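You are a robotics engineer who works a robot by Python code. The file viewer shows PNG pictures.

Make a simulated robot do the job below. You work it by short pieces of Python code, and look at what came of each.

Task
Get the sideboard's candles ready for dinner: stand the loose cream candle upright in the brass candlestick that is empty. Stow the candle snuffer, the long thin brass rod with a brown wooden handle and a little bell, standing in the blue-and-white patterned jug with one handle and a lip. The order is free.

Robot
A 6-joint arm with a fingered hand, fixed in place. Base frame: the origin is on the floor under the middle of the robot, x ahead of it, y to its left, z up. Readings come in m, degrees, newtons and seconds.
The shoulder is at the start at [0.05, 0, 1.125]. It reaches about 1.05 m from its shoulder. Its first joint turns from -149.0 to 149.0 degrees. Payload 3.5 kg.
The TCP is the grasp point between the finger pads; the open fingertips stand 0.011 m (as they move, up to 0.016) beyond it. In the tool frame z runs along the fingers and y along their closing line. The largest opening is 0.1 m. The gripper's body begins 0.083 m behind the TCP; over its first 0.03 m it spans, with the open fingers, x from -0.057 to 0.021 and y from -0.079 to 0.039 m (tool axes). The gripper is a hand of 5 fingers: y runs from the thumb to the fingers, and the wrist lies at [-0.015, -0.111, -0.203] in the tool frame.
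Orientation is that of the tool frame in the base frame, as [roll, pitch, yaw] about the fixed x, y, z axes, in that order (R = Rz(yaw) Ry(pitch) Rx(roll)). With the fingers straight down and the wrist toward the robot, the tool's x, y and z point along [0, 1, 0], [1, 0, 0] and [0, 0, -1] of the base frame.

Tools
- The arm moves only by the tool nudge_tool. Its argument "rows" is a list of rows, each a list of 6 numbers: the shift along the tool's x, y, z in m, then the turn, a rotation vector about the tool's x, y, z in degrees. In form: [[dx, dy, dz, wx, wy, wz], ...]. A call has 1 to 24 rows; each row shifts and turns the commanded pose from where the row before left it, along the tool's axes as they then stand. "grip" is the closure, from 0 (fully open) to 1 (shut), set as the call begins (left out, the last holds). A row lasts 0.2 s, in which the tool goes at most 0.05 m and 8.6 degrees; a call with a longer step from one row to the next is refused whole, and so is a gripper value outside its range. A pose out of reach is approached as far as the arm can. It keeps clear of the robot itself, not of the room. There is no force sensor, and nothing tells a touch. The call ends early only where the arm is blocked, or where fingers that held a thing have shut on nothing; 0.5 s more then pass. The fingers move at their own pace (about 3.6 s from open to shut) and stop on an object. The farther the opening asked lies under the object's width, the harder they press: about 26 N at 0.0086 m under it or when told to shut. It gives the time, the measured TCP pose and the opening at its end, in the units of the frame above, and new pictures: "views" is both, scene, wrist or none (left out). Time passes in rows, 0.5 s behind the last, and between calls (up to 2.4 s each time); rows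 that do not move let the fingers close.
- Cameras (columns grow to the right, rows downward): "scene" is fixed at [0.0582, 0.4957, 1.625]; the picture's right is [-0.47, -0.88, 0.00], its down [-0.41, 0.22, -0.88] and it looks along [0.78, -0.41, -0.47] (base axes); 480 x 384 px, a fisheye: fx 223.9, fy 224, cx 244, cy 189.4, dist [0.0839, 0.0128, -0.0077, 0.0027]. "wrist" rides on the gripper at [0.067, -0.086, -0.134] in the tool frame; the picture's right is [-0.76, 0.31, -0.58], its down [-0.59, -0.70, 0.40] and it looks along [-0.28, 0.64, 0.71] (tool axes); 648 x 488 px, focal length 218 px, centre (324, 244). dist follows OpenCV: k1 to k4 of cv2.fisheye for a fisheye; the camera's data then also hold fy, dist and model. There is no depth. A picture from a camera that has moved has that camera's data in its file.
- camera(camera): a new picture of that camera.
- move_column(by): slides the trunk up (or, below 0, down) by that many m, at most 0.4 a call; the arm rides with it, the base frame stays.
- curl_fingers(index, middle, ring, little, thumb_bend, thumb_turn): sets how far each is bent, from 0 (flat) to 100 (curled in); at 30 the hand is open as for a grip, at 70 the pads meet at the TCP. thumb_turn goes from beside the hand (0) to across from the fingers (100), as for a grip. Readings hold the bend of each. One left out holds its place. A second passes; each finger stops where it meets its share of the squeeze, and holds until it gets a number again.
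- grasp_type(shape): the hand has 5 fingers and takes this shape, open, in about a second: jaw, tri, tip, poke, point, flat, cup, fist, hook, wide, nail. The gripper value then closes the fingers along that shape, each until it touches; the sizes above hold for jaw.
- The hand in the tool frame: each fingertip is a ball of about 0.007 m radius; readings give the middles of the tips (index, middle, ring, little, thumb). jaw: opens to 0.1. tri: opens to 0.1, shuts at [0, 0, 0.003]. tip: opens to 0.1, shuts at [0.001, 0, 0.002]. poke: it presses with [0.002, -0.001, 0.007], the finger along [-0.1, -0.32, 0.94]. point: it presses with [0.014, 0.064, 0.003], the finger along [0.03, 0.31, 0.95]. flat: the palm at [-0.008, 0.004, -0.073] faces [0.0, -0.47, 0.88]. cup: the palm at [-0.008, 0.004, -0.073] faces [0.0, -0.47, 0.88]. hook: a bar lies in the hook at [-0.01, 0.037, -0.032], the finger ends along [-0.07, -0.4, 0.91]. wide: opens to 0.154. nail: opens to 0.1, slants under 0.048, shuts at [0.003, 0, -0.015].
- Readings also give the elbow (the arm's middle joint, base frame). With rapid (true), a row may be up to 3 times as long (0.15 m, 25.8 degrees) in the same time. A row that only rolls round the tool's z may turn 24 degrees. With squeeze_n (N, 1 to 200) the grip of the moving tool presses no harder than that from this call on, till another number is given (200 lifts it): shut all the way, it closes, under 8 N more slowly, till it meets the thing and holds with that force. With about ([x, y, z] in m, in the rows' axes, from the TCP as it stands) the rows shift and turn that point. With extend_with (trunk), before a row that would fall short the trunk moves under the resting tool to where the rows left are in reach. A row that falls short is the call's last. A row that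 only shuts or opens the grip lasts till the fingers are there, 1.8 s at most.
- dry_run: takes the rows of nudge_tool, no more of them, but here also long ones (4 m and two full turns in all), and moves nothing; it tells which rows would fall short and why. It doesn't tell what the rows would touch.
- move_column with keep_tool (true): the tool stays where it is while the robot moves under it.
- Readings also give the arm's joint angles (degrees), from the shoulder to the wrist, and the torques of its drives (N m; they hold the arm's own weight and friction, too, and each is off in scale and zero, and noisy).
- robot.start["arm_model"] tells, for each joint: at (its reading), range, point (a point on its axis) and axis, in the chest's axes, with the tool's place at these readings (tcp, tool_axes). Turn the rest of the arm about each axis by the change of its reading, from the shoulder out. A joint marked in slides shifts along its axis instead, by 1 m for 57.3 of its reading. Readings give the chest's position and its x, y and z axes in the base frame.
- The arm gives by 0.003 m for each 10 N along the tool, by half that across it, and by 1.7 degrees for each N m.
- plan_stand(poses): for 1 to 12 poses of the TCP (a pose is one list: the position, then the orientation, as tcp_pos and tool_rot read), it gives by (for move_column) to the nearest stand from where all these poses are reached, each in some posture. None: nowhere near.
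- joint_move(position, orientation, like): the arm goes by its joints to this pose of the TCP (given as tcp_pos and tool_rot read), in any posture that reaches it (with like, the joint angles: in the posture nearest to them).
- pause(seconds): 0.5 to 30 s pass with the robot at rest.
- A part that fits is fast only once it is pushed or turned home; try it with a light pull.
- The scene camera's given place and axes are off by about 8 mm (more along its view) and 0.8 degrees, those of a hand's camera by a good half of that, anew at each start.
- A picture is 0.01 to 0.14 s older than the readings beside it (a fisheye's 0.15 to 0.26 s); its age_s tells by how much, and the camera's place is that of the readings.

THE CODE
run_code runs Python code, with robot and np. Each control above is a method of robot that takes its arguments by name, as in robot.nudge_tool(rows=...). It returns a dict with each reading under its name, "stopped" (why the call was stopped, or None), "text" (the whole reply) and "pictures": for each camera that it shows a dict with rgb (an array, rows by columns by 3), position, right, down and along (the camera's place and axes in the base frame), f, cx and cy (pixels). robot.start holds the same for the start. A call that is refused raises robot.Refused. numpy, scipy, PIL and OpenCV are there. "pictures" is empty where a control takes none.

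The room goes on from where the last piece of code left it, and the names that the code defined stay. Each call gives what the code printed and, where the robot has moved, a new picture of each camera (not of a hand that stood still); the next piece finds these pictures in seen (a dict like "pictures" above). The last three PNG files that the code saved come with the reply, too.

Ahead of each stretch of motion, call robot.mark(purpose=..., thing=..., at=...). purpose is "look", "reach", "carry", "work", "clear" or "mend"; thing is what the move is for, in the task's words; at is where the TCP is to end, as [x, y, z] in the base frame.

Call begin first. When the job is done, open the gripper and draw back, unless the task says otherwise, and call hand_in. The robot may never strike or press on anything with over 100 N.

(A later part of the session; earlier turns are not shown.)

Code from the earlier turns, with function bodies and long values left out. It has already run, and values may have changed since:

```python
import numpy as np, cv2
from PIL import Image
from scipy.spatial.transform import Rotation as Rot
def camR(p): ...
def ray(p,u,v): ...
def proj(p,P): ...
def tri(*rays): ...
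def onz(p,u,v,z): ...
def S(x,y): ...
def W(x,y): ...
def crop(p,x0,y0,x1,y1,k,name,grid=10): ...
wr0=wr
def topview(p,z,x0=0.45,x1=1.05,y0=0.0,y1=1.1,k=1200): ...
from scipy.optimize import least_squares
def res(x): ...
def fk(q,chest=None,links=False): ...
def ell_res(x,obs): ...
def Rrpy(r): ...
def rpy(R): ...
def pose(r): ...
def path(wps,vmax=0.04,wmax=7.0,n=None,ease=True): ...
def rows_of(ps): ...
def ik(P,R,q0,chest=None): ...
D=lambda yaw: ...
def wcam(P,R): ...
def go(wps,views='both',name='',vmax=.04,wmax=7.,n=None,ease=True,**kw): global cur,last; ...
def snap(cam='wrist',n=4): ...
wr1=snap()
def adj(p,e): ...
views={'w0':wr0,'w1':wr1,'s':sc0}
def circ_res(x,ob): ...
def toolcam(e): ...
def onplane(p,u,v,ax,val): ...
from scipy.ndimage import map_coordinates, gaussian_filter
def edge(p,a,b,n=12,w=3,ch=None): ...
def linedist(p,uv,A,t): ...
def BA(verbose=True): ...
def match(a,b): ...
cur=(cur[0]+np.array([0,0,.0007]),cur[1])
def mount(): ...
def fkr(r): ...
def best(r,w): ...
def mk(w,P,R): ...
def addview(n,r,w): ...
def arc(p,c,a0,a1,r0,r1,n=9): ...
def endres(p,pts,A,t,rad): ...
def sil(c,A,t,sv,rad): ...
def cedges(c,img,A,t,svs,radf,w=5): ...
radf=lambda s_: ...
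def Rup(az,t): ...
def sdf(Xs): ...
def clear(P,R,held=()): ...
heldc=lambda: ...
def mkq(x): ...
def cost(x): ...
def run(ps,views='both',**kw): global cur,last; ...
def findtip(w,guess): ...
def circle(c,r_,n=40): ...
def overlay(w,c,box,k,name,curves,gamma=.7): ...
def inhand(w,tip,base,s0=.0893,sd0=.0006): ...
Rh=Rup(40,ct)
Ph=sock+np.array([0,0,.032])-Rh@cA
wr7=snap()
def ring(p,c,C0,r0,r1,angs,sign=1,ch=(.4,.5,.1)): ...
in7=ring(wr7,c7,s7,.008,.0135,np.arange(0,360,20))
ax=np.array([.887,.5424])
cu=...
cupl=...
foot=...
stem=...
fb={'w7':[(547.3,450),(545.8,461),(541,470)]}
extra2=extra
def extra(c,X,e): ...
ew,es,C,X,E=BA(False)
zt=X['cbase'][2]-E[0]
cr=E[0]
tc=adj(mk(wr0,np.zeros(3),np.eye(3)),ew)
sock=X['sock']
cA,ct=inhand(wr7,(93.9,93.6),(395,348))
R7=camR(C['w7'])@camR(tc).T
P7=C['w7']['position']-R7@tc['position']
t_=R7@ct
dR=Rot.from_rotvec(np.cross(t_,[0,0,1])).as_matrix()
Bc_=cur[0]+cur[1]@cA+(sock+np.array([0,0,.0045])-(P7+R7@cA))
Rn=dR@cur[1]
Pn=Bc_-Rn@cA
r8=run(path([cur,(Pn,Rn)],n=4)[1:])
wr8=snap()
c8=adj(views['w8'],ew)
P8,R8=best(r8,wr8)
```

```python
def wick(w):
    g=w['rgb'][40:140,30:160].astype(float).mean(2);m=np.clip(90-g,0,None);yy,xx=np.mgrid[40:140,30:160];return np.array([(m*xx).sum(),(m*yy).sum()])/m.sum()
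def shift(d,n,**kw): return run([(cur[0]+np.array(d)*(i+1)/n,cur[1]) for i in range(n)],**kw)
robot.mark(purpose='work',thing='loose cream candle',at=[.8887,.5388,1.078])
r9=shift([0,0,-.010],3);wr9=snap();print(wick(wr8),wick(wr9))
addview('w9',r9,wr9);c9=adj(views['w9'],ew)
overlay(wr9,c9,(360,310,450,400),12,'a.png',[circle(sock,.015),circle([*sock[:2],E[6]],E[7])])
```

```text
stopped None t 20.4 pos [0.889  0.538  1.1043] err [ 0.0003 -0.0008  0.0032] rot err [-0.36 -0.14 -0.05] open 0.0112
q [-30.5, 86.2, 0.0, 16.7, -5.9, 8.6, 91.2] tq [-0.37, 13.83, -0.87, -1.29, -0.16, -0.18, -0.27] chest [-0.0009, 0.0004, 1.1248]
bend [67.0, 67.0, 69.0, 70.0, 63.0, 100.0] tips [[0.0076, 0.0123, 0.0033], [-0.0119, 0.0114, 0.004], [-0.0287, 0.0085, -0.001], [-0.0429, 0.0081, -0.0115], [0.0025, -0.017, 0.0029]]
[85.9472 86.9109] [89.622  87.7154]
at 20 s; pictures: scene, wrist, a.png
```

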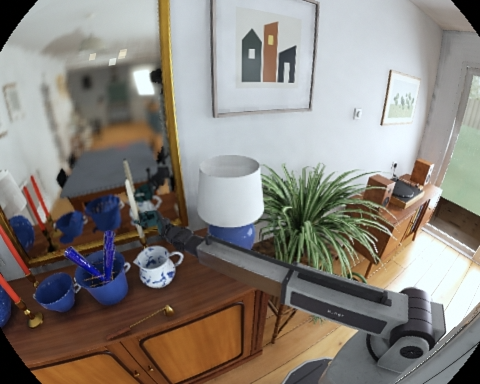

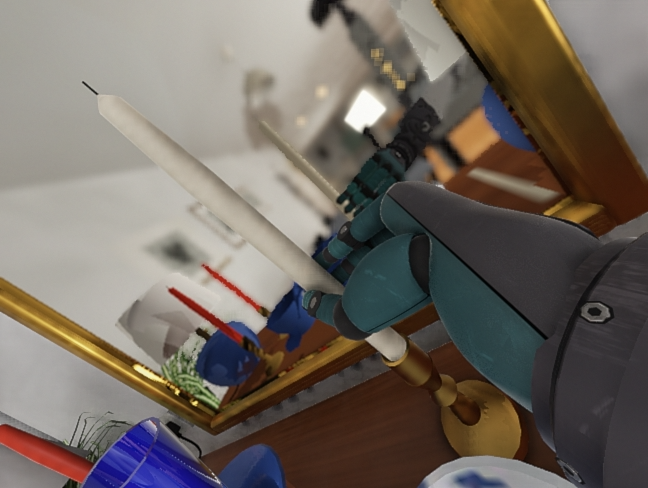

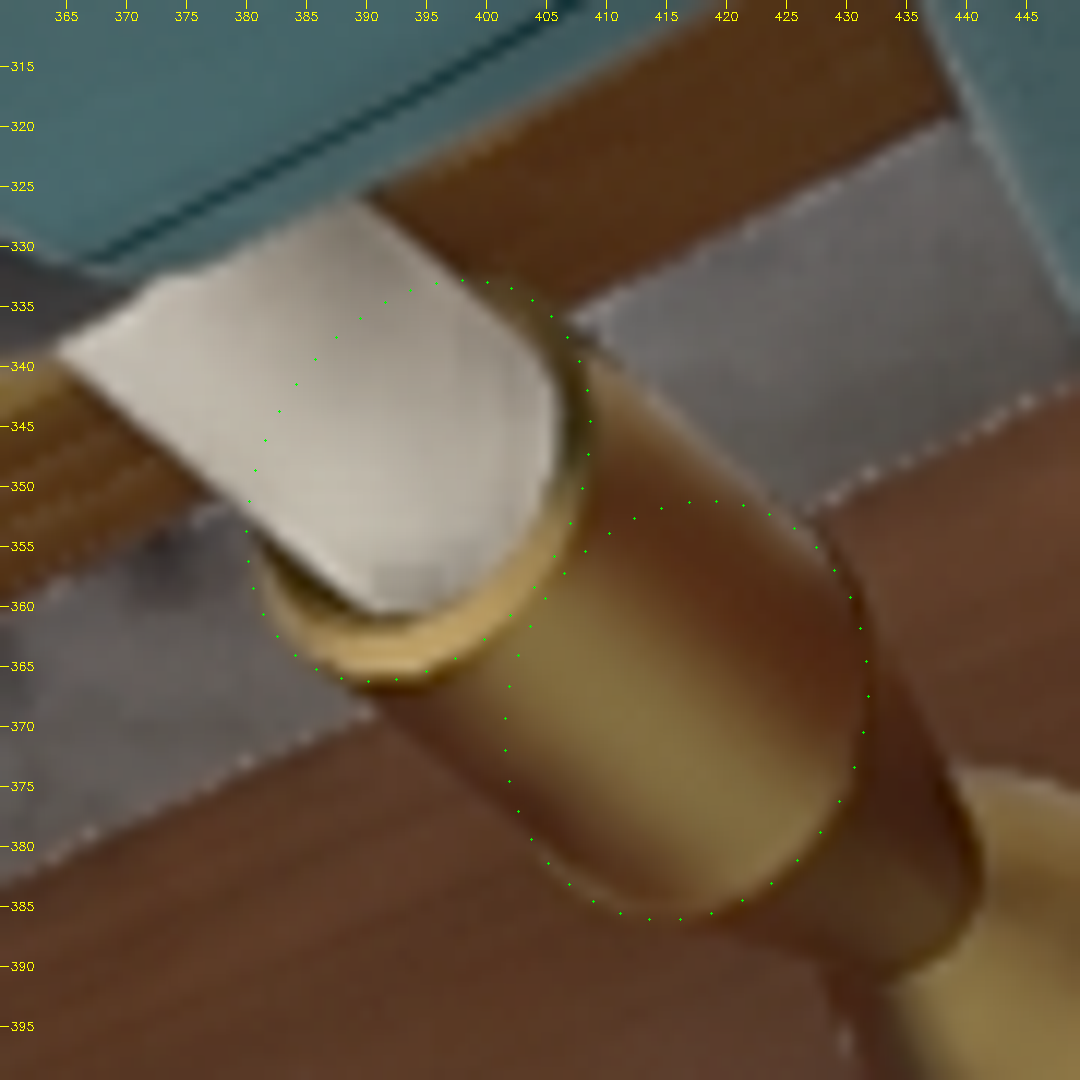

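```python
overlay(wr9,c9,(372,325,417,372),24,'a.png',[],gamma=.6)
def cupfit(w,c):
    # axis of the cup from its two side edges and its lower ring
    Z=np.array([0,0,1.]);A=np.array([*sock[:2],E[6]])
    ee=cedges(c,w['rgb'],A,Z,[.004,.008,.012,.016,.02,.024],lambda s_:.015,2.5)
    lo=ring(w,c,A,.012,.018,np.arange(170,280,15),-1)
    f=least_squares(lambda x:np.r_[[linedist(c,uv,np.array([*x[:2],1.]),Z)-x[2] for _,uv in ee],circ_res([*x[:2],E[6],E[7]],[(c,lo)])],[*sock[:2],.015],loss='cauchy',f_scale=.0003)
    return f.x
for w,c in((wr7,C['w7']),(wr8,c8),(wr9,c9)): print('cup',cupfit(w,c))
ar=arc(wr9,(394.5,348),-25,110,7,14.5,12)
f=least_squares(lambda x:circ_res([*x,sock[2],cr],[(c9,ar)]),sock[:2]);print('candle base',f.x,np.abs(f.fun).max())
ro=ring(wr9,c9,sock,.013,.018,np.arange(140,260,15),-1)
f=least_squares(lambda x:circ_res([*x,sock[2],.015],[(c9,ro+[(403,335),(407.5,338.5)])]),sock[:2]);print('rim',f.x,np.abs(f.fun).max())
ro7=ring(wr7,C['w7'],sock,.013,.018,np.arange(140,260,15),-1);print(np.array(circ_res([*sock,0],[(C['w7'],ro7)])))
P9,R9=best(r9,wr9);a9,t9=inhand(wr9,(97.4,94.4),(394.5,348));print(P9+R9@a9,R9@t9)
```

```text
cup [0.8871 0.543  0.0143]
cup [0.8868 0.5422 0.0143]
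cup [0.8868 0.5427 0.0142]
candle base [0.8874 0.5408] 0.002517407095037078
rim [0.8869 0.5428] 0.0016145217009313085
[0.0146 0.0148 0.015  0.0148 0.0148 0.0146 0.0149 0.015 ]
base [-0.0877 -0.0129  0.0003] dir [0.9928 0.1175 0.0247] at x=0 [ 0.     -0.0025  0.0025] cost 25.4
[0.8869 0.5409 1.0158] [0.0043 0.0086 1.    ]
at 20 s; pictures: a.png
```

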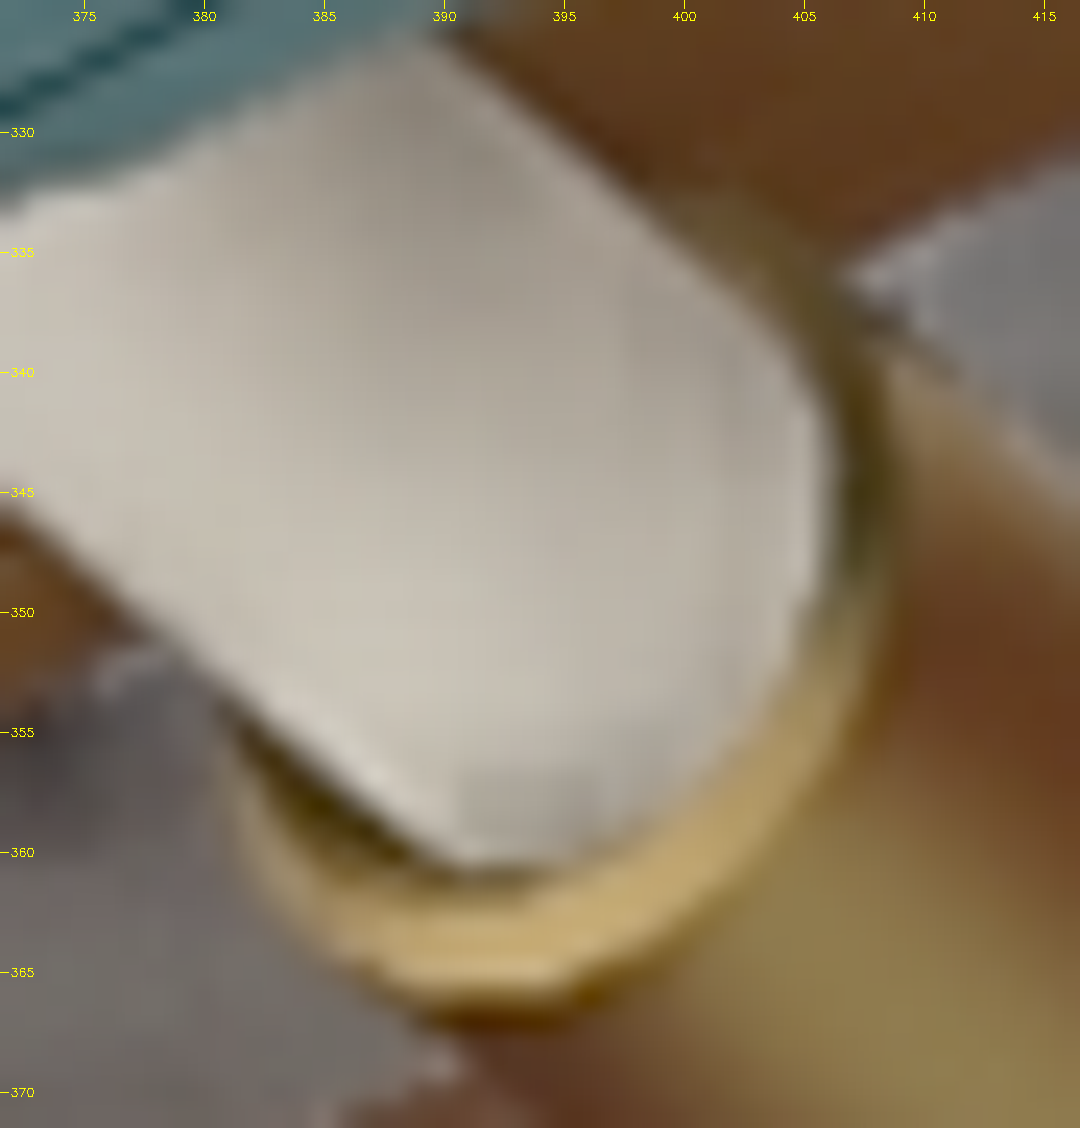

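```python
def basefit(w,c,z,ctr=(395,348)):
    Z=np.array([0,0,1.]);ar=arc(w,ctr,-15,95,7,14.5,12);A=onz(c,ctr[0]+.7,ctr[1]+.3,z)
    ee=cedges(c,w['rgb'],A,Z,[.003,.006,.009],lambda s_:cr,2.5)
    f=least_squares(lambda x:np.r_[[linedist(c,uv,np.array([*x[:2],1.]),Z)-cr for _,uv in ee],circ_res([*x,z,cr],[(c,ar)])],A[:2],loss='cauchy',f_scale=.0003);return f.x
print('v8',basefit(wr8,c8,1.020)-cupfit(wr8,c8)[:2],'v9',basefit(wr9,c9,1.0157)-cupfit(wr9,c9)[:2])
robot.mark(purpose='mend',thing='loose cream candle',at=(cur[0]+[0,.001,.0065]).tolist())
r10=run([(cur[0]+[0,0,.005],cur[1]),(cur[0]+[-.0001,.001,.0065],cur[1])]);wr10=snap();print(wick(wr10))
addview('w10',r10,wr10);c10=adj(views['w10'],ew);P10,R10=best(r10,wr10);print(P10+R10@cA)
for z in(1.016,1.017,1.018): print(z,basefit(wr10,c10,z)-cupfit(wr10,c10)[:2],cupfit(wr10,c10))
overlay(wr10,c10,(372,325,417,372),24,'a.png',[],gamma=.6)
```

```text
v8 [ 0.0001 -0.0007] v9 [ 0.0002 -0.0017]
stopped None t 20.9 pos [0.8879 0.5409 1.107 ] err [-0.0007  0.0011 -0.0006] rot err [-0.6  -0.07 -0.07] open 0.011
q [-30.6, 86.5, 0.0, 16.6, -5.9, 8.0, 91.0] tq [0.62, 22.33, -0.83, -1.38, 0.14, 1.41, -0.04] chest [-0.0014, 0.0018, 1.126]
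bend [67.0, 67.0, 69.0, 70.0, 63.0, 100.0] tips [[0.0076, 0.0123, 0.0033], [-0.0122, 0.0104, 0.003], [-0.0287, 0.0085, -0.001], [-0.0429, 0.0081, -0.0115], [0.0013, -0.0183, 0.0033]]
[92.3217 86.1155]
[0.8859 0.5429 1.0174]
1.016 [-0.0005  0.0002] [0.887  0.5443 0.0148]
1.017 [-0.0014 -0.0004] [0.887  0.5443 0.0148]
1.018 [-0.0023 -0.001 ] [0.887  0.5443 0.0148]
at 21 s; pictures: scene, wrist, a.png
```

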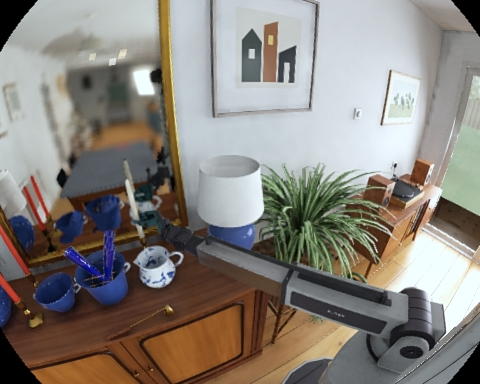

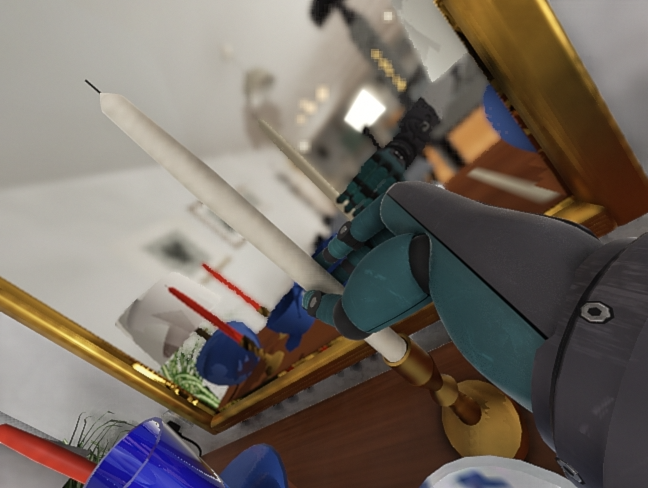

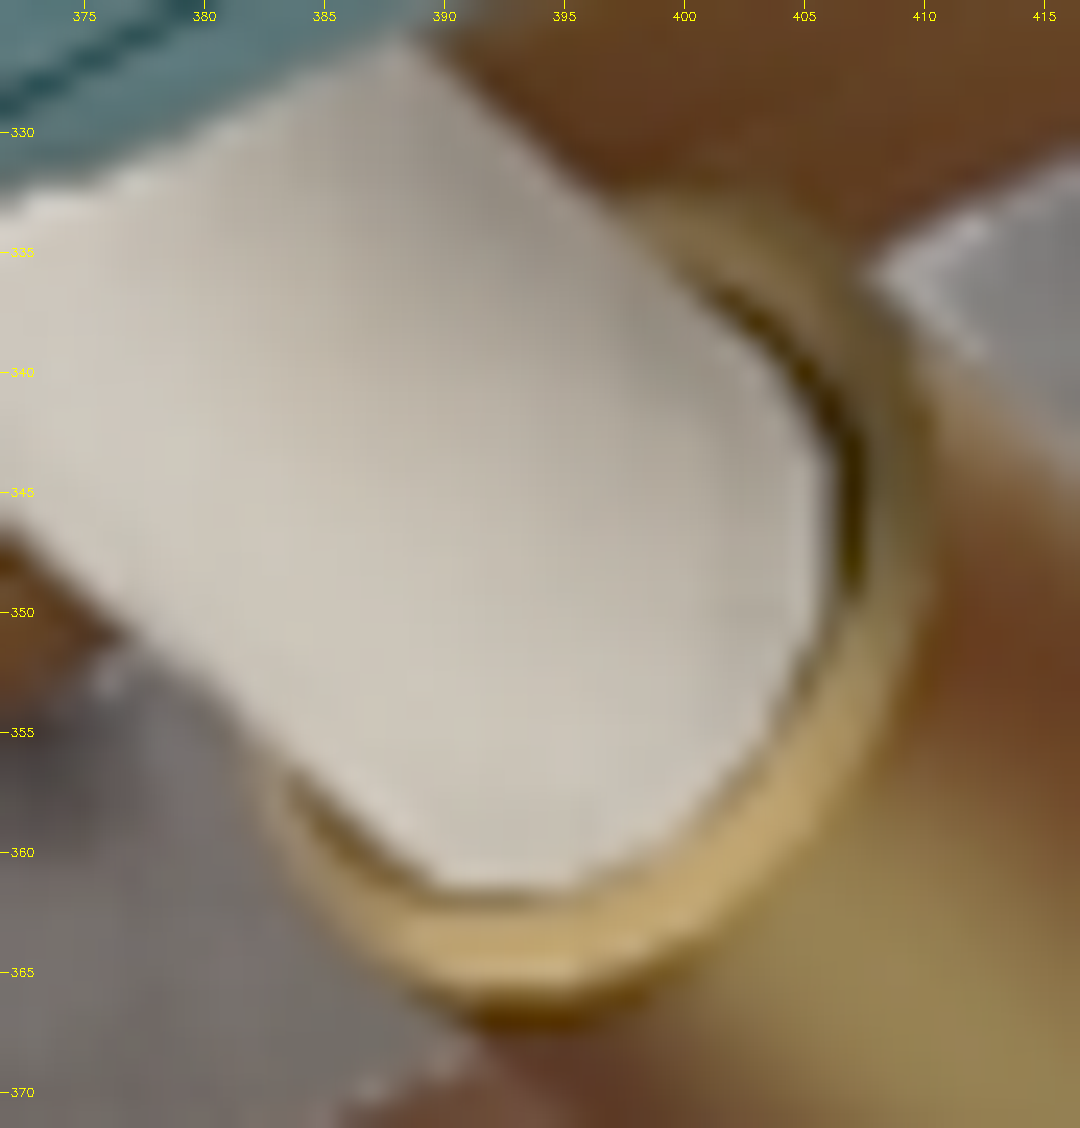

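```python
mask=np.zeros((488,648),np.uint8)
cv2.fillPoly(mask,[np.array([(0,300),(215,432),(370,365),(385,385),(440,420),(450,455),(530,450),(540,485),(0,485)])],255)
cv2.fillPoly(mask,[np.array([(440,3),(645,3),(645,228),(590,222)])],255)
G=lambda w:cv2.cvtColor(w['rgb'],cv2.COLOR_RGB2GRAY)
p8=cv2.goodFeaturesToTrack(G(wr8),150,.004,6,mask=mask,blockSize=5)
def track(w):
    kw=dict(winSize=(13,13),maxLevel=3,criteria=(3,50,.001))
    p,st,_=cv2.calcOpticalFlowPyrLK(G(wr8),G(w),p8,None,**kw);b,st2,_=cv2.calcOpticalFlowPyrLK(G(w),G(wr8),p,None,**kw)
    return p[:,0],(np.linalg.norm(b-p8,axis=2)[:,0]<.3)&(st[:,0]>0)
p7,ok7=track(wr7)
# relative pose 7->8 from the commanded step
cam7=adj(mk(wr7,Ph,Rh),ew);cam8=adj(mk(wr8,Pn,Rn),ew)
XX=np.array([tri(ray(cam7,*a),ray(cam8,*b))[0] for a,b in zip(p7,p8[:,0])]);dep=np.linalg.norm(XX-cam8['position'],axis=1)
ok7&=(np.linalg.norm(proj(cam8,XX)-p8[:,0],axis=1)<.8)&(dep>.15)&(dep<1.2);print(ok7.sum(),np.sort(dep[ok7]).round(2))
def rel(w):
    p,ok=track(w);ok&=ok7;X8=np.array([ray(cam8,*b)[0]+ray(cam8,*b)[1]*d for b,d in zip(p8[ok,0],dep[ok])])
    cup0=cupfit(wr8,cam8)[:2];cupw=cupfit(w,adj(mk(w,Pn+[0,0,-.004],Rn),ew))[:2];uvc=proj(adj(mk(w,Pn+[0,0,-.004],Rn),ew),[*cupw,E[6]])[0]
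    def res(x):
        c=adj(mk(w,Pn+x[:3],Rot.from_rotvec(x[3:]).as_matrix()@Rn),ew)
        return np.r_[(proj(c,X8)-p[ok]).ravel()/.15,(proj(c,[*cup0,E[6]])[0]-uvc)/.15]
    f=least_squares(res,[0,0,-.004,0,0,0],loss='soft_l1',x_scale=.001);print('rel',f.x[:3]*1e3,np.degrees(f.x[3:]),'sd',np.sqrt(np.diag(np.linalg.inv(f.jac.T@f.jac)))[:3]*1e3,f.cost,ok.sum())
    return Pn+f.x[:3],Rot.from_rotvec(f.x[3:]).as_matrix()@Rn
for w,tip in((wr8,(93.9,93.6)),(wr9,(97.4,94.4)),(wr10,(100.1,92.9))):
    P,R=(Pn,Rn) if w is wr8 else rel(w);a,t=inhand(w,tip,(395,348));c=adj(mk(w,P,R),ew);print('   base',P+R@a,'cup',cupfit(w,c),'dir',R@t)
```

```text
23 [0.19 0.3  0.31 0.37 0.37 0.58 0.6  0.69 0.73 0.88 0.92 0.94 0.94 0.97
 0.98 0.98 0.99 1.   1.   1.02 1.03 1.07 1.12]
base [-0.0885 -0.0126  0.0002] dir [0.994  0.1075 0.0198] at x=0 [ 0.     -0.0031  0.002 ] cost 27.1
   base [0.8869 0.5415 1.0218] cup [0.8877 0.5433 0.0144] dir [-0.003   0.0029  1.    ]
rel [ 0.4664 -0.3974 -6.712 ] [-0.0124 -0.2595 -0.0166] sd [0.0842 0.1098 0.148 ] 65.35211501479714 19
base [-0.0877 -0.0129  0.0004] dir [0.9928 0.1173 0.0244] at x=0 [ 0.     -0.0025  0.0025] cost 25.2
   base [0.8875 0.5414 1.0158] cup [0.8874 0.5433 0.0143] dir [0.0033 0.0038 1.    ]
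rel [ 0.0672  0.501  -5.0466] [-0.1706 -0.0332 -0.0008] sd [0.1004 0.0764 0.1234] 20.738980244745637 17
base [-0.0881 -0.0137  0.0007] dir [0.992  0.1245 0.0187] at x=0 [ 0.     -0.0026  0.0024] cost 22.0
   base [0.8862 0.5426 1.017 ] cup [0.8876 0.5436 0.0144] dir [ 0.0119 -0.0014  0.9999]
at 21 s; pictures: none, as the robot has not moved
```

```python
robot.mark(purpose='work',thing='loose cream candle',at=[.8897,.5404,1.078])
r11=run([(cur[0]+[.0011,.0006,0],cur[1]),(cur[0]+[.0011,.0006,-.0015],cur[1]),(cur[0]+[.0011,.0006,-.0045],cur[1])]);wr11=snap();print(wick(wr11))
addview('w11',r11,wr11);c11=adj(views['w11'],ew)
overlay(wr11,c11,(365,320,417,372),20,'a.png',[],gamma=.6)
if r11['joint torques'][1]>20.8:
    r12=shift([0,0,-.016],4);wr12=snap();print(wick(wr12));c12=adj(mk(wr12,*best(r12,wr12)),ew)
    overlay(wr12,c12,(340,300,520,470),6,'b.png',[circle(sock,.015),circle([*sock[:2],E[8]],E[9])],gamma=.6)
```

```text
stopped None t 21.8 pos [0.8892 0.5403 1.1046] err [-0.0005 -0.0001  0.0015] rot err [-0.38 -0.03 -0.16] open 0.0111
q [-30.5, 86.3, 0.0, 16.7, -5.7, 8.3, 91.0] tq [-0.22, 17.85, -0.94, -1.72, -0.04, 0.75, -0.16] chest [-0.0017, 0.0015, 1.1262]
bend [67.0, 67.0, 69.0, 70.0, 63.0, 100.0] tips [[0.0061, 0.0125, 0.0032], [-0.0122, 0.0104, 0.003], [-0.0269, 0.0089, 0.0007], [-0.0429, 0.0081, -0.0115], [0.0012, -0.0167, 0.0027]]
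[94.9286 85.0601]
at 22 s; pictures: scene, wrist, a.png
```

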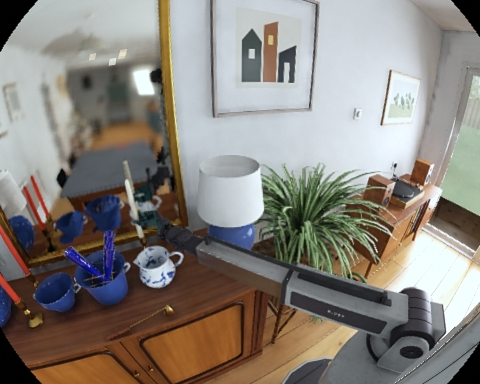

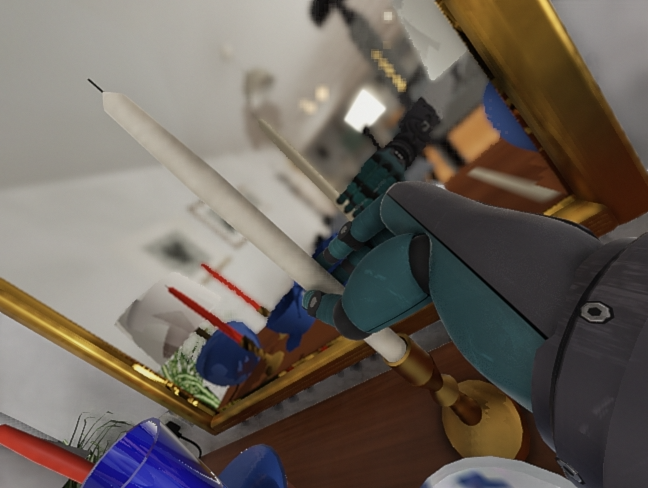

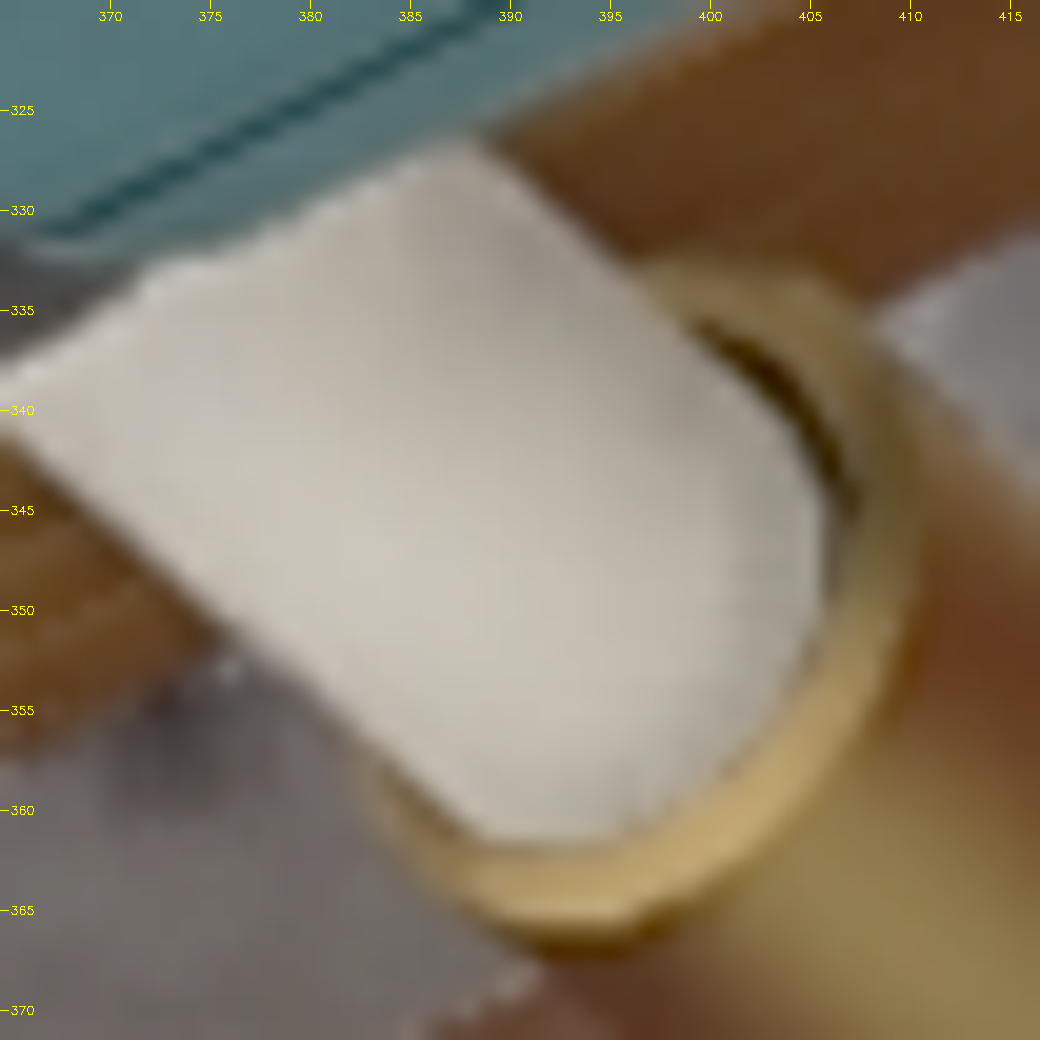

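```python
for w,tip in((wr9,(97.4,94.4)),(wr10,(100.1,92.9)),(wr11,(102.6,91.9))):
    P,R=rel(w);a,t=inhand(w,tip,(394.5,348.5));c=adj(mk(w,P,R),ew);cf=cupfit(w,c);print('   base',P+R@a,'cup',cf,'dir',R@t,'off',basefit(w,c,1.0157,(394.5,348.5))-cf[:2])
ims=[]
for w in(wr8,wr9,wr10,wr11):
    w2=dict(w);w2['rgb']=(255*(w['rgb']/255.)**.6).astype(np.uint8);ims.append(crop(w2,374,326,418,372,14,'a.png',5))
Image.fromarray(np.vstack([np.hstack(ims[:2]),np.hstack(ims[2:])])).save('a.png')
def rimview(w,c,ctr,z=1.0157,h=.02,k=15000):
    xs=np.arange(h,-h,-1/k);Xg,Yg=np.meshgrid(xs+ctr[0],xs+ctr[1],indexing='ij');uv=proj(c,np.stack([Xg.ravel(),Yg.ravel(),np.full(Xg.size,z)],1)).astype(np.float32)
    a=cv2.remap((255*(w['rgb']/255.)**.6).astype(np.uint8),uv[:,0].reshape(Xg.shape),uv[:,1].reshape(Xg.shape),cv2.INTER_CUBIC);m=int(h*k)
    for r_ in(.0115,.015): cv2.circle(a,(m,m),int(r_*k),(0,255,0),1)
    return a
ims=[]
for w,c in((wr7,C['w7']),(wr9,c9),(wr10,c10),(wr11,c11)): ims.append(rimview(w,c,cupfit(w,c)))
Image.fromarray(np.vstack([np.hstack(ims[:2]),np.hstack(ims[2:])])).save('b.png')
```

```text
rel [ 0.4664 -0.3974 -6.712 ] [-0.0124 -0.2595 -0.0166] sd [0.0842 0.1098 0.148 ] 65.35211501479714 19
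base [-0.0877 -0.0129  0.0004] dir [0.9928 0.1173 0.0244] at x=0 [ 0.     -0.0025  0.0025] cost 25.0
   base [0.8875 0.5414 1.0158] cup [0.8874 0.5433 0.0143] dir [0.0033 0.0038 1.    ] off [ 0.0001 -0.0018]
rel [ 0.0672  0.501  -5.0466] [-0.1706 -0.0332 -0.0008] sd [0.1004 0.0764 0.1234] 20.738980244745637 17
base [-0.0881 -0.0136  0.0007] dir [0.992  0.1245 0.0187] at x=0 [ 0.     -0.0026  0.0024] cost 21.8
   base [0.8862 0.5426 1.017 ] cup [0.8876 0.5436 0.0144] dir [ 0.0119 -0.0014  0.9999] off [-0.0003 -0.0002]
rel [ 1.0467  0.8851 -6.7877] [-0.0124 -0.1925 -0.0059] sd [0.0882 0.1556 0.177 ] 58.70162555999929 17
base [-0.0878 -0.0141  0.001 ] dir [0.9911 0.1323 0.0174] at x=0 [ 0.     -0.0024  0.0025] cost 24.4
   base [0.8871 0.5437 1.0155] cup [0.8875 0.5433 0.0144] dir [ 0.0159 -0.0082  0.9998] off [-0.0004 -0.    ]
at 22 s; pictures: a.png, b.png
```

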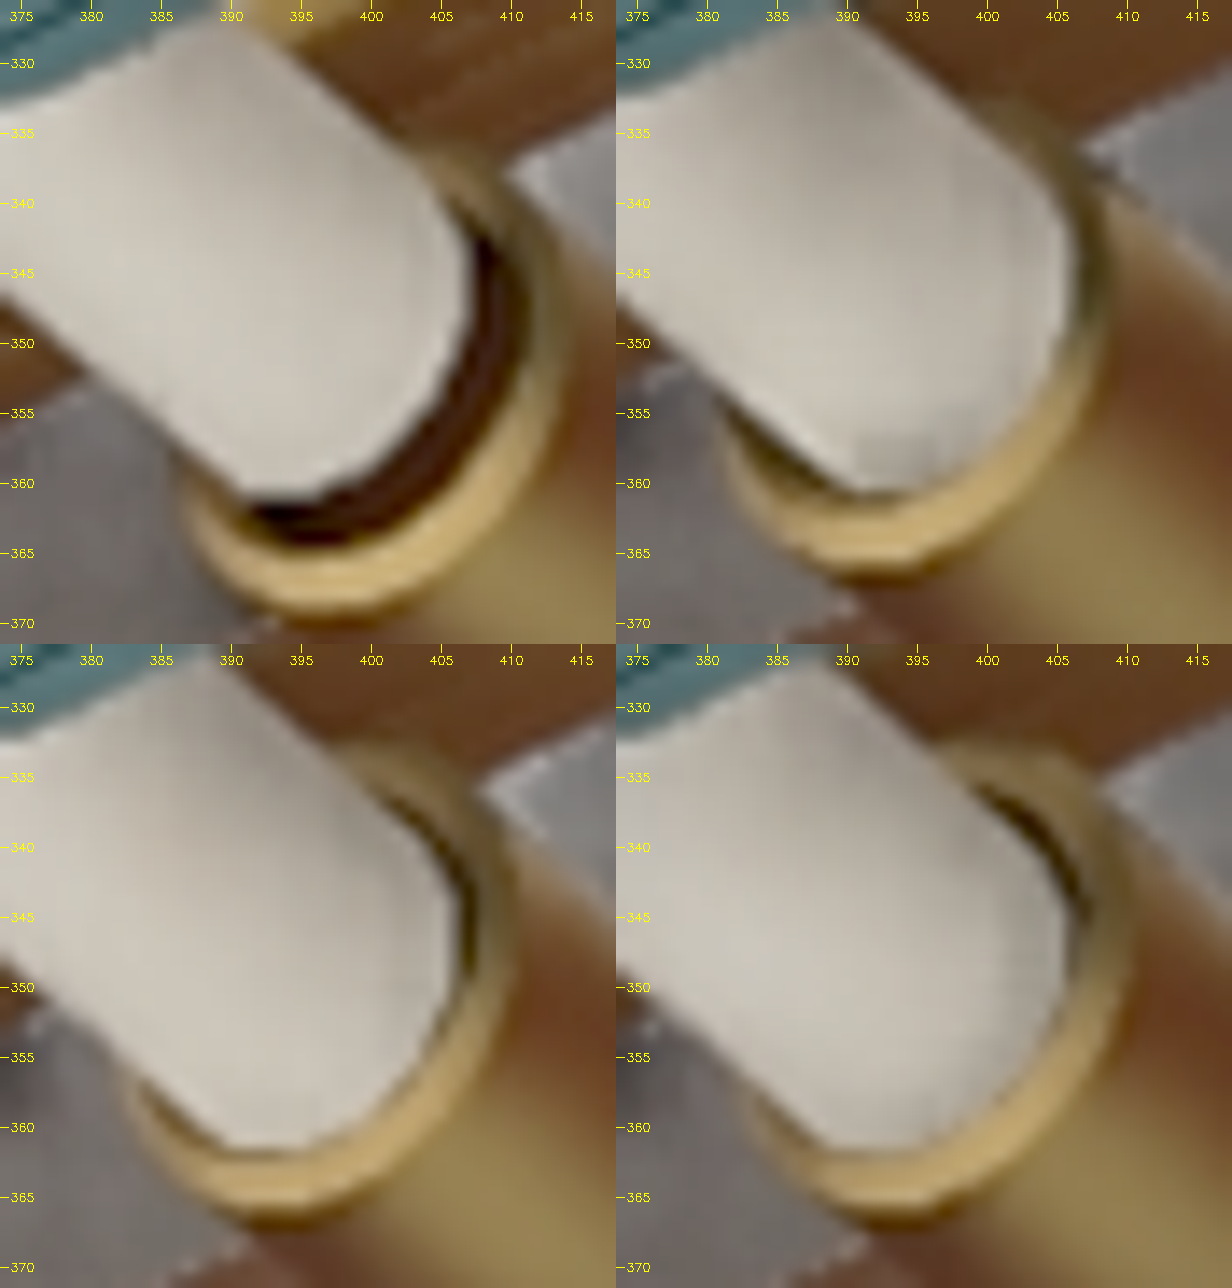

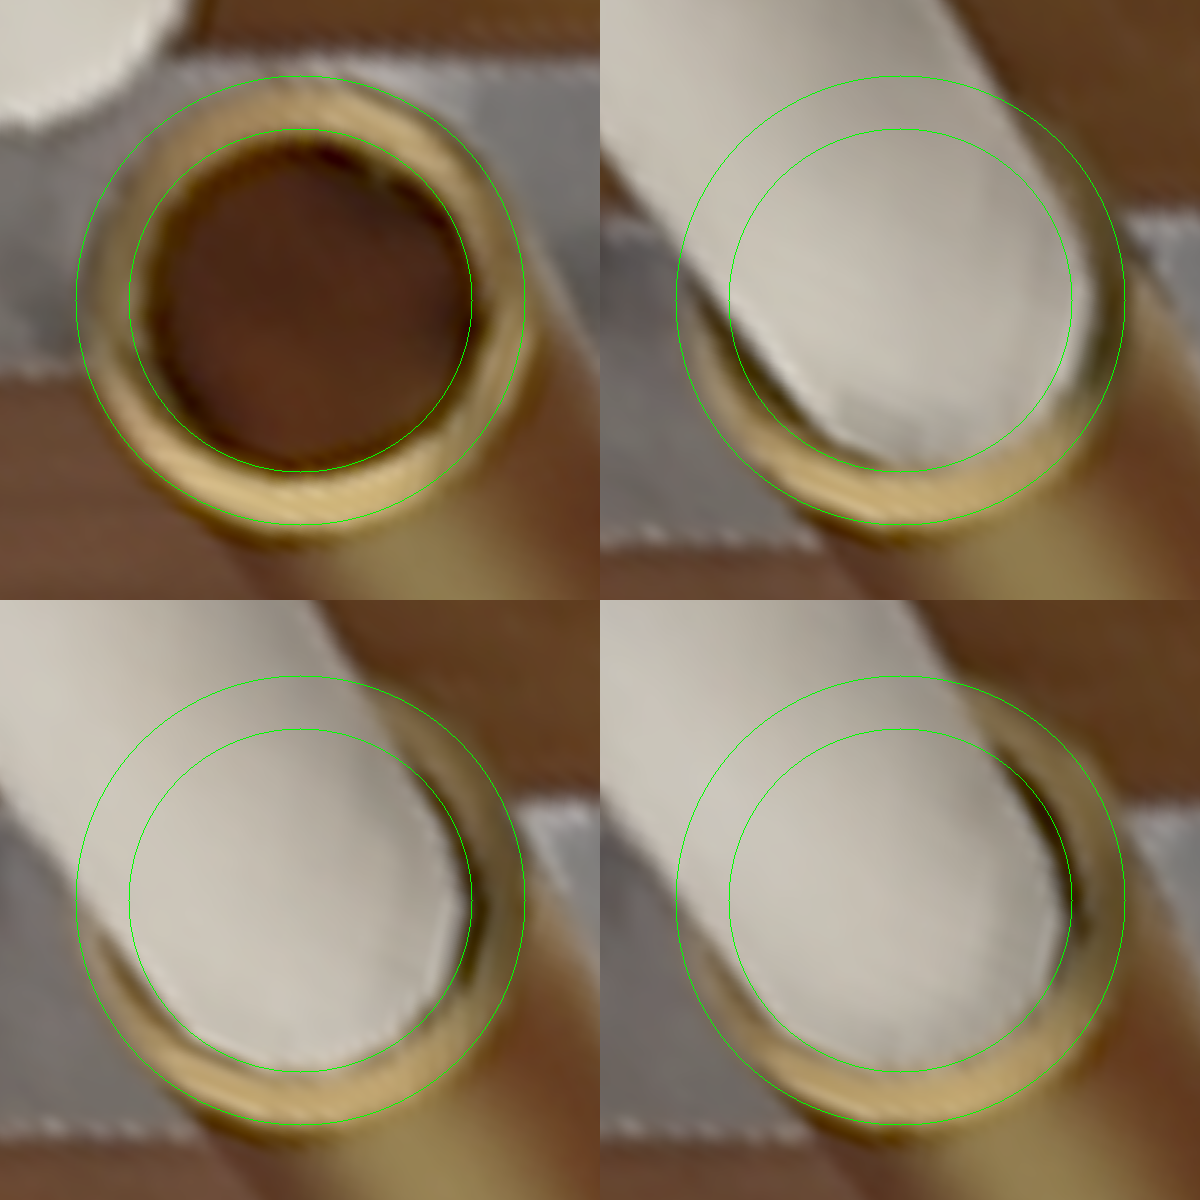

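```python
rs=np.linspace(.007,.019,121);angs=np.arange(135,316,15)
def prof(w,c,ctr,a):
    o=[]
    for da in(-6,-3,0,3,6):
        b=np.radians(a+da);uv=proj(c,np.array([*ctr[:2],1.0157])+rs[:,None]*np.array([np.cos(b),np.sin(b),0]))
        o.append([map_coordinates(w['rgb'][...,k].astype(float),[uv[:,1],uv[:,0]],order=3) for k in range(3)])
    return np.mean(o,0)
h7=least_squares(lambda x:circ_res([x[0],x[1],1.0157,x[2]],[(C['w7'],in7)]),[.886,.543,.0115],loss='cauchy',f_scale=.0003).x;print(h7)
# align each view to view 7 on the cup's body (unrolled), which gives the hole's centre in that view
def body(w,c,ctr):
    a,z=np.meshgrid(np.radians(np.arange(140,296,4)),np.linspace(.980,1.0157,40));Q=np.stack([ctr[0]+.0148*np.cos(a),ctr[1]+.0148*np.sin(a),z],-1).reshape(-1,3)
    a,r_=np.meshgrid(np.radians(np.arange(150,290,2)),np.linspace(.0138,.0165,12));Q=np.r_[Q,np.stack([ctr[0]+r_*np.cos(a),ctr[1]+r_*np.sin(a),0*a+1.0157],-1).reshape(-1,3)]
    uv=proj(c,Q);v=map_coordinates(gaussian_filter(G(w).astype(float),.5),[uv[:,1],uv[:,0]],order=1);return (v-v.mean())/v.std()
b7=body(wr7,C['w7'],h7)
def hole(w,c): return least_squares(lambda x:body(w,c,x)-b7,cupfit(w,c)[:2]+[-.0003,-.0006],x_scale=.001,diff_step=2e-4).x
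canvas=[]
for nm,w,c in(('7',wr7,C['w7']),('8',wr8,c8),('9',wr9,c9),('10',wr10,c10),('11',wr11,c11)):
    h=hole(w,c);print(nm,'hole',h,'base-hole',(basefit(w,c,1.0157,(394.5,348.5))-h)*1e3)
    img=np.array([prof(w,c,h,a).T for a in np.arange(110,331,5)]);img=cv2.resize(np.clip(255*(np.clip(img,0,255)/255)**.7,0,255).astype(np.uint8),(242,900),interpolation=cv2.INTER_CUBIC)
    for r_ in(.011,.015): cv2.line(img,(int((r_-.007)/.012*240)+1,0),(int((r_-.007)/.012*240)+1,900),(0,255,0),1)
    for a in range(120,331,30): cv2.putText(img,str(a),(200,int((a-110)/5*20+10)),0,.5,(255,255,0))
    canvas.append(img)
Image.fromarray(np.hstack(canvas)).save('a.png')
```

```text
[0.8865 0.5424 0.0115]
7 hole [0.8865 0.5424] base-hole [23.6015 19.2641]
8 hole [0.8862 0.5415] base-hole [4.425  2.4319]
9 hole [0.8866 0.5417] base-hole [ 0.4046 -0.6553]
10 hole [0.8868 0.544 ] base-hole [-0.0655  0.6952]
11 hole [0.8871 0.5426] base-hole [-0.1112  1.0265]
at 22 s; pictures: a.png
```

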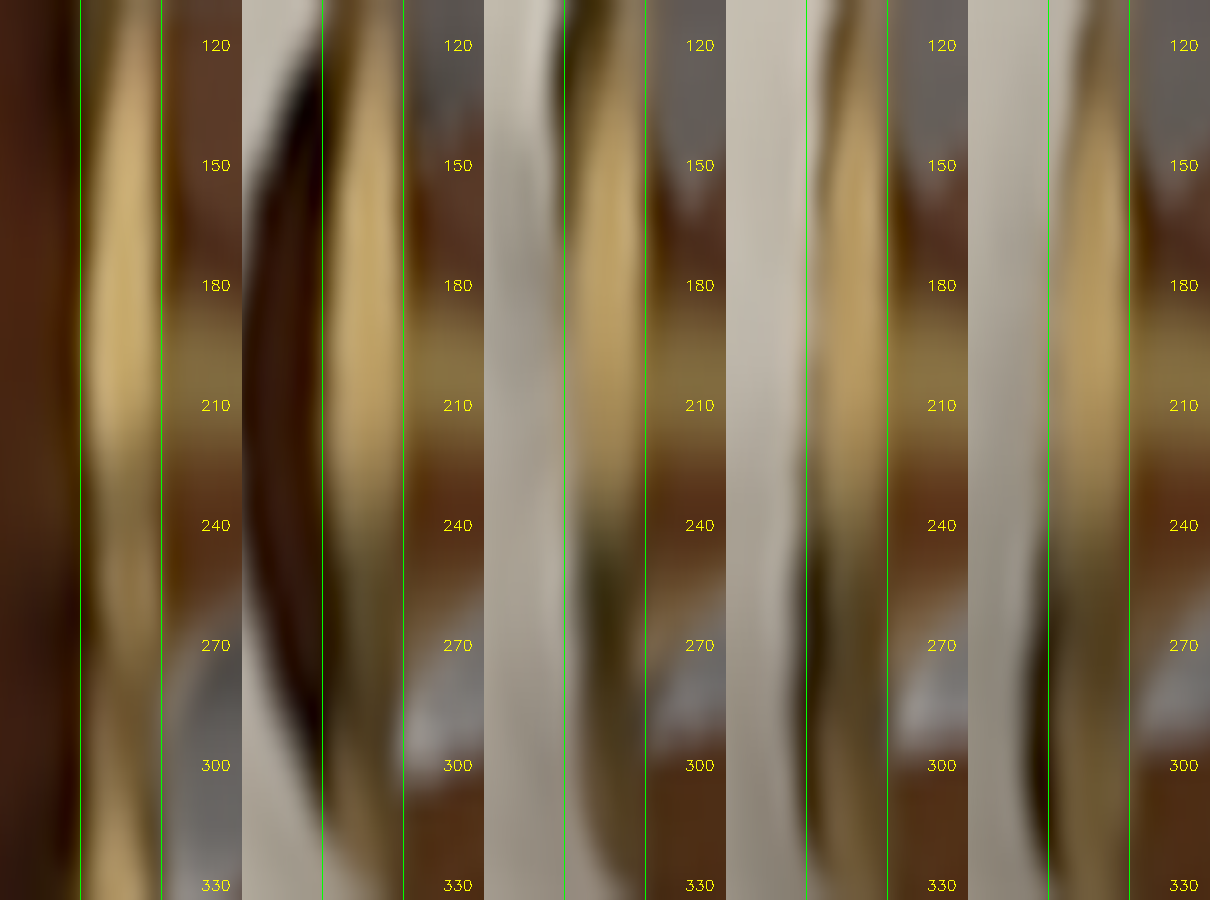

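```python
def tipof(w): return tuple(wick(w)+np.array([7.8,6.75]))
def assess(w):
    P,R=rel(w);a,t=inhand(w,tipof(w),(394.5,348.5));c=adj(mk(w,P,R),ew);h=hole(w,c);B=P+R@a
    print('wick',wick(w),'base z',B[2].round(4),'dir',R@t,'off at rim plane',(basefit(w,c,1.0157,(394.5,348.5))-h)*1e3,'off at its z',(basefit(w,c,B[2],(394.5,348.5))-h)*1e3)
    Image.fromarray(rimview(w,c,h)).save('a.png');return B,h
robot.mark(purpose='mend',thing='loose cream candle',at=(cur[0]+[.0006,-.0017,.0036]).tolist())
r12=run([(cur[0]+[0,0,.0036],cur[1]),(cur[0]+[.0006,-.0017,.0036],cur[1])]);wr12=snap()
assess(wr12);
```

```text
stopped None t 22.7 pos [0.8888 0.539  1.1052] err [-0.0015  0.0003 -0.0015] rot err [-0.42  0.09 -0.16] open 0.011
q [-30.4, 86.4, 0.0, 16.7, -6.6, 8.1, 91.8] tq [0.75, 22.48, -0.71, -1.55, 0.04, 1.43, -0.02] chest [-0.0014, 0.0017, 1.1261]
bend [67.0, 67.0, 69.0, 70.0, 63.0, 100.0] tips [[0.0061, 0.0125, 0.0032], [-0.0122, 0.0104, 0.003], [-0.0269, 0.0089, 0.0007], [-0.0429, 0.0081, -0.0115], [0.0012, -0.0167, 0.0027]]
rel [ 1.3679 -0.3523 -5.7493] [-0.0637  0.0082  0.0063] sd [0.0958 0.0787 0.1185] 54.616143018204184 17
Traceback (most recent call last):
  File "code39", line 4, in assess
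    P,R=rel(w);a,t=inhand(w,tipof(w),(394.5,348.5));c=adj(mk(w,P,R),ew);h=hole(w,c);B=P+R@a
                   ~~~~~~^^^^^^^^^^^^^^^^^^^^^^^^^^
  File "code26", line 5, in inhand
    ee=cedges(tc,w['rgb'],A,t,np.r_[.005,.01,.015,.02,svs[2:]],radf,ww)
  File "code18", line 9, in cedges
    a=proj(c,sil(c,A,t,sv,radf(sv))[k])[0];b=proj(c,sil(c,A,t,sv+.002,radf(sv+.002))[k])[0];tt=(b-a)/np.linalg.norm(b-a);nn=np.array([-tt[1],tt[0]])
                          ~~~~^^^^
  File "code18", line 20, in <lambda>
    radf=lambda s_:np.interp(s_,svs[2:],np.where(svs[2:]<.17,np.median(prof[:5]),prof))
                                                                       ~~~~^^^^
TypeError: 'function' object is not subscriptable
at 23 s; pictures: scene, wrist
```

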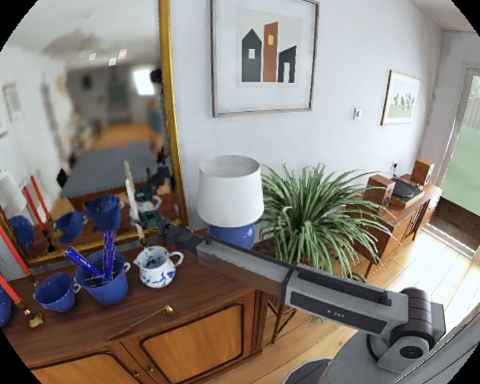

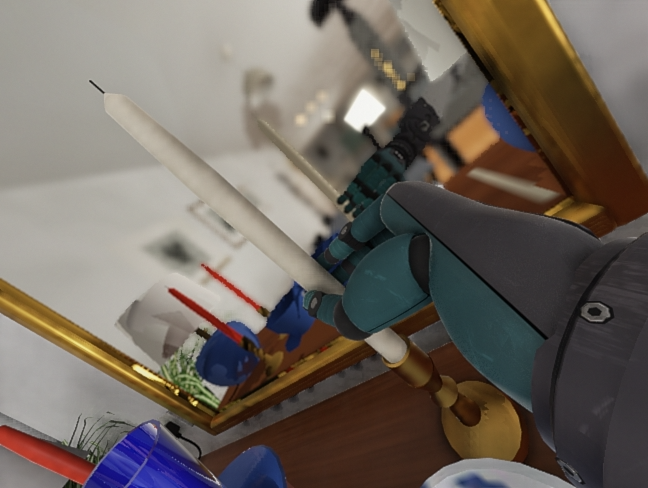

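```python
radf=lambda s_:np.interp(s_,[.198,.254],[.01097,.0086])
assess(wr12);
```

```text
rel [ 1.3679 -0.3523 -5.7493] [-0.0637  0.0082  0.0063] sd [0.0958 0.0787 0.1185] 54.616143018204184 17
base [-0.088  -0.0145  0.0003] dir [0.9905 0.1353 0.0225] at x=0 [ 0.     -0.0025  0.0023] cost 20.3
wick [96.3229 86.325 ] base z 1.0163 dir [ 0.0242 -0.0038  0.9997] off at rim plane [-0.0143 -0.2854] off at its z [-0.5099 -0.6404]
at 23 s; pictures: a.png
```

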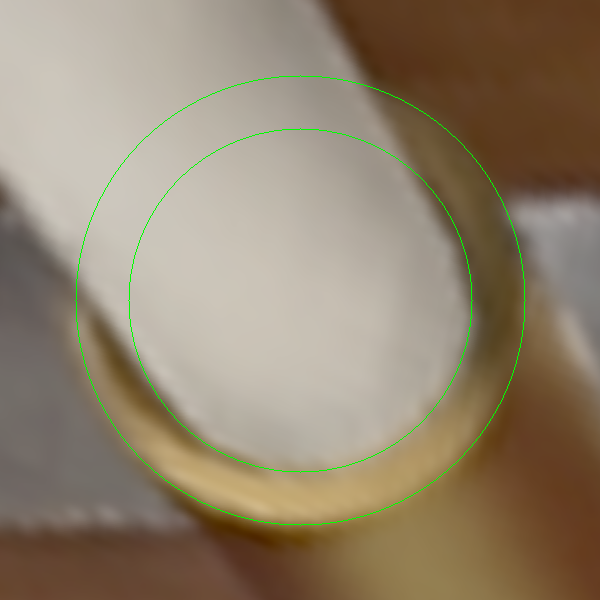

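```python
robot.mark(purpose='work',thing='loose cream candle',at=[.89,.539,1.078])
r13=run([(cur[0]+[.0003,.0002,-.0004],cur[1]),(cur[0]+[.0006,.0004,-.0009],cur[1]),(cur[0]+[.0007,.0005,-.002],cur[1]),(cur[0]+[.0007,.0005,-.004],cur[1])]);wr13=snap()
try: assess(wr13)
except Exception as e: print(e)
```

```text
stopped None t 23.8 pos [0.8902 0.5404 1.1057] err [-0.0008  0.0012  0.003 ] rot err [-0.38 -0.03 -0.06] open 0.0116
q [-30.4, 86.3, 0.0, 16.7, -6.4, 8.4, 91.6] tq [0.68, 16.29, -0.87, -0.92, -0.02, 0.33, -0.23] chest [-0.0019, 0.0015, 1.1263]
bend [67.0, 67.0, 68.0, 70.0, 63.0, 100.0] tips [[0.0058, 0.012, 0.0031], [-0.0105, 0.0106, 0.0041], [-0.0267, 0.0107, 0.0004], [-0.0429, 0.0081, -0.0115], [0.0005, -0.0168, 0.0029]]
rel [ 2.1099 -0.0818 -6.3887] [ 0.0465 -0.1109  0.0159] sd [0.1047 0.1739 0.3148] 54.41799343728498 10
base [-0.0883 -0.0117  0.0004] dir [0.9946 0.1021 0.018 ] at x=0 [ 0.     -0.0026  0.002 ] cost 25.6
wick [84.4433 86.7217] base z 1.0156 dir [-0.0106  0.0024  0.9999] off at rim plane [ 2.5643 -0.4533] off at its z [ 2.6234 -0.4134]
at 24 s; pictures: scene, wrist, a.png
```

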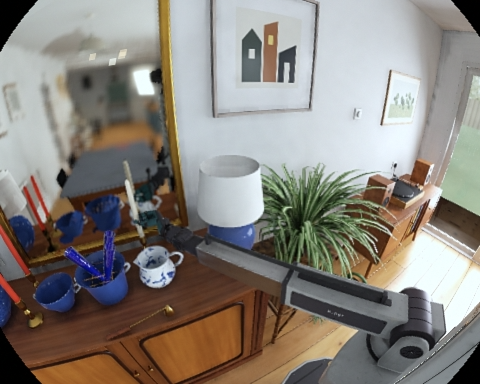

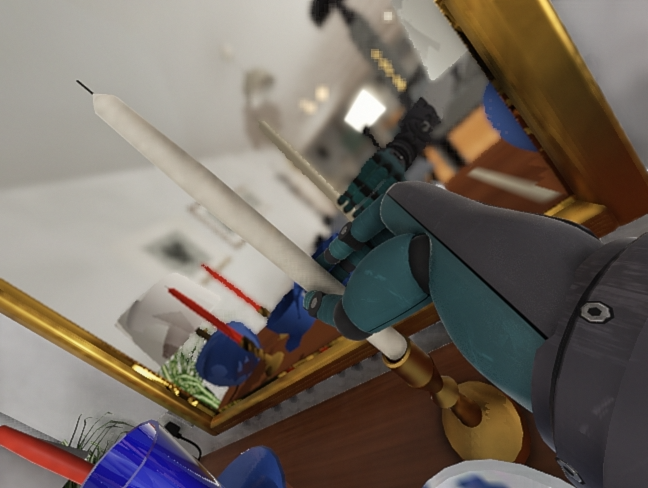

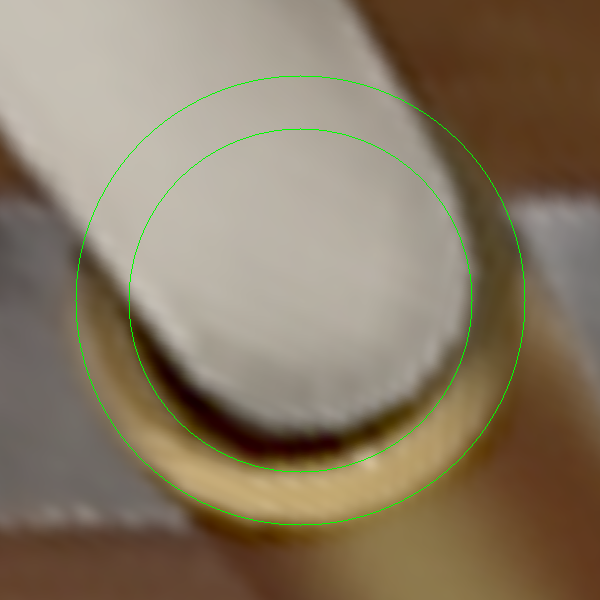

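```python
robot.mark(purpose='work',thing='loose cream candle',at=[.8875,.540,1.078])
r14=run([(cur[0]+np.array([-.0037,.0007,0])*u+[0,0,.0007],cur[1]) for u in(.25,.5,.7,.85,1)]);wr14=snap()
try: assess(wr14)
except Exception as e: print(e)
```

```text
stopped None t 24.8 pos [0.8863 0.5409 1.1046] err [-0.001   0.001   0.0012] rot err [-0.5  -0.2   0.04] open 0.0117
q [-30.6, 86.3, 0.0, 16.6, -5.3, 8.4, 90.4] tq [0.22, 17.58, -0.89, -1.76, 0.01, 0.56, -0.14] chest [-0.0018, 0.0015, 1.1261]
bend [67.0, 67.0, 68.0, 70.0, 63.0, 100.0] tips [[0.0058, 0.012, 0.0031], [-0.0105, 0.0106, 0.0041], [-0.028, 0.0109, -0.0006], [-0.0429, 0.0081, -0.0115], [0.0005, -0.0168, 0.0029]]
rel [-0.9997  1.1753 -6.6689] [-0.0608 -0.308   0.0049] sd [0.1142 0.1685 0.2017] 237.64247123634917 21
base [-0.0876 -0.0098  0.0005] dir [0.997  0.0762 0.0167] at x=0 [ 0.     -0.0031  0.002 ] cost 23.3
wick [72.6457 87.1027] base z 1.0163 dir [-0.0387  0.0128  0.9992] off at rim plane [ 2.0664 -0.1474] off at its z [ 1.5318 -0.4891]
at 25 s; pictures: scene, wrist, a.png
```

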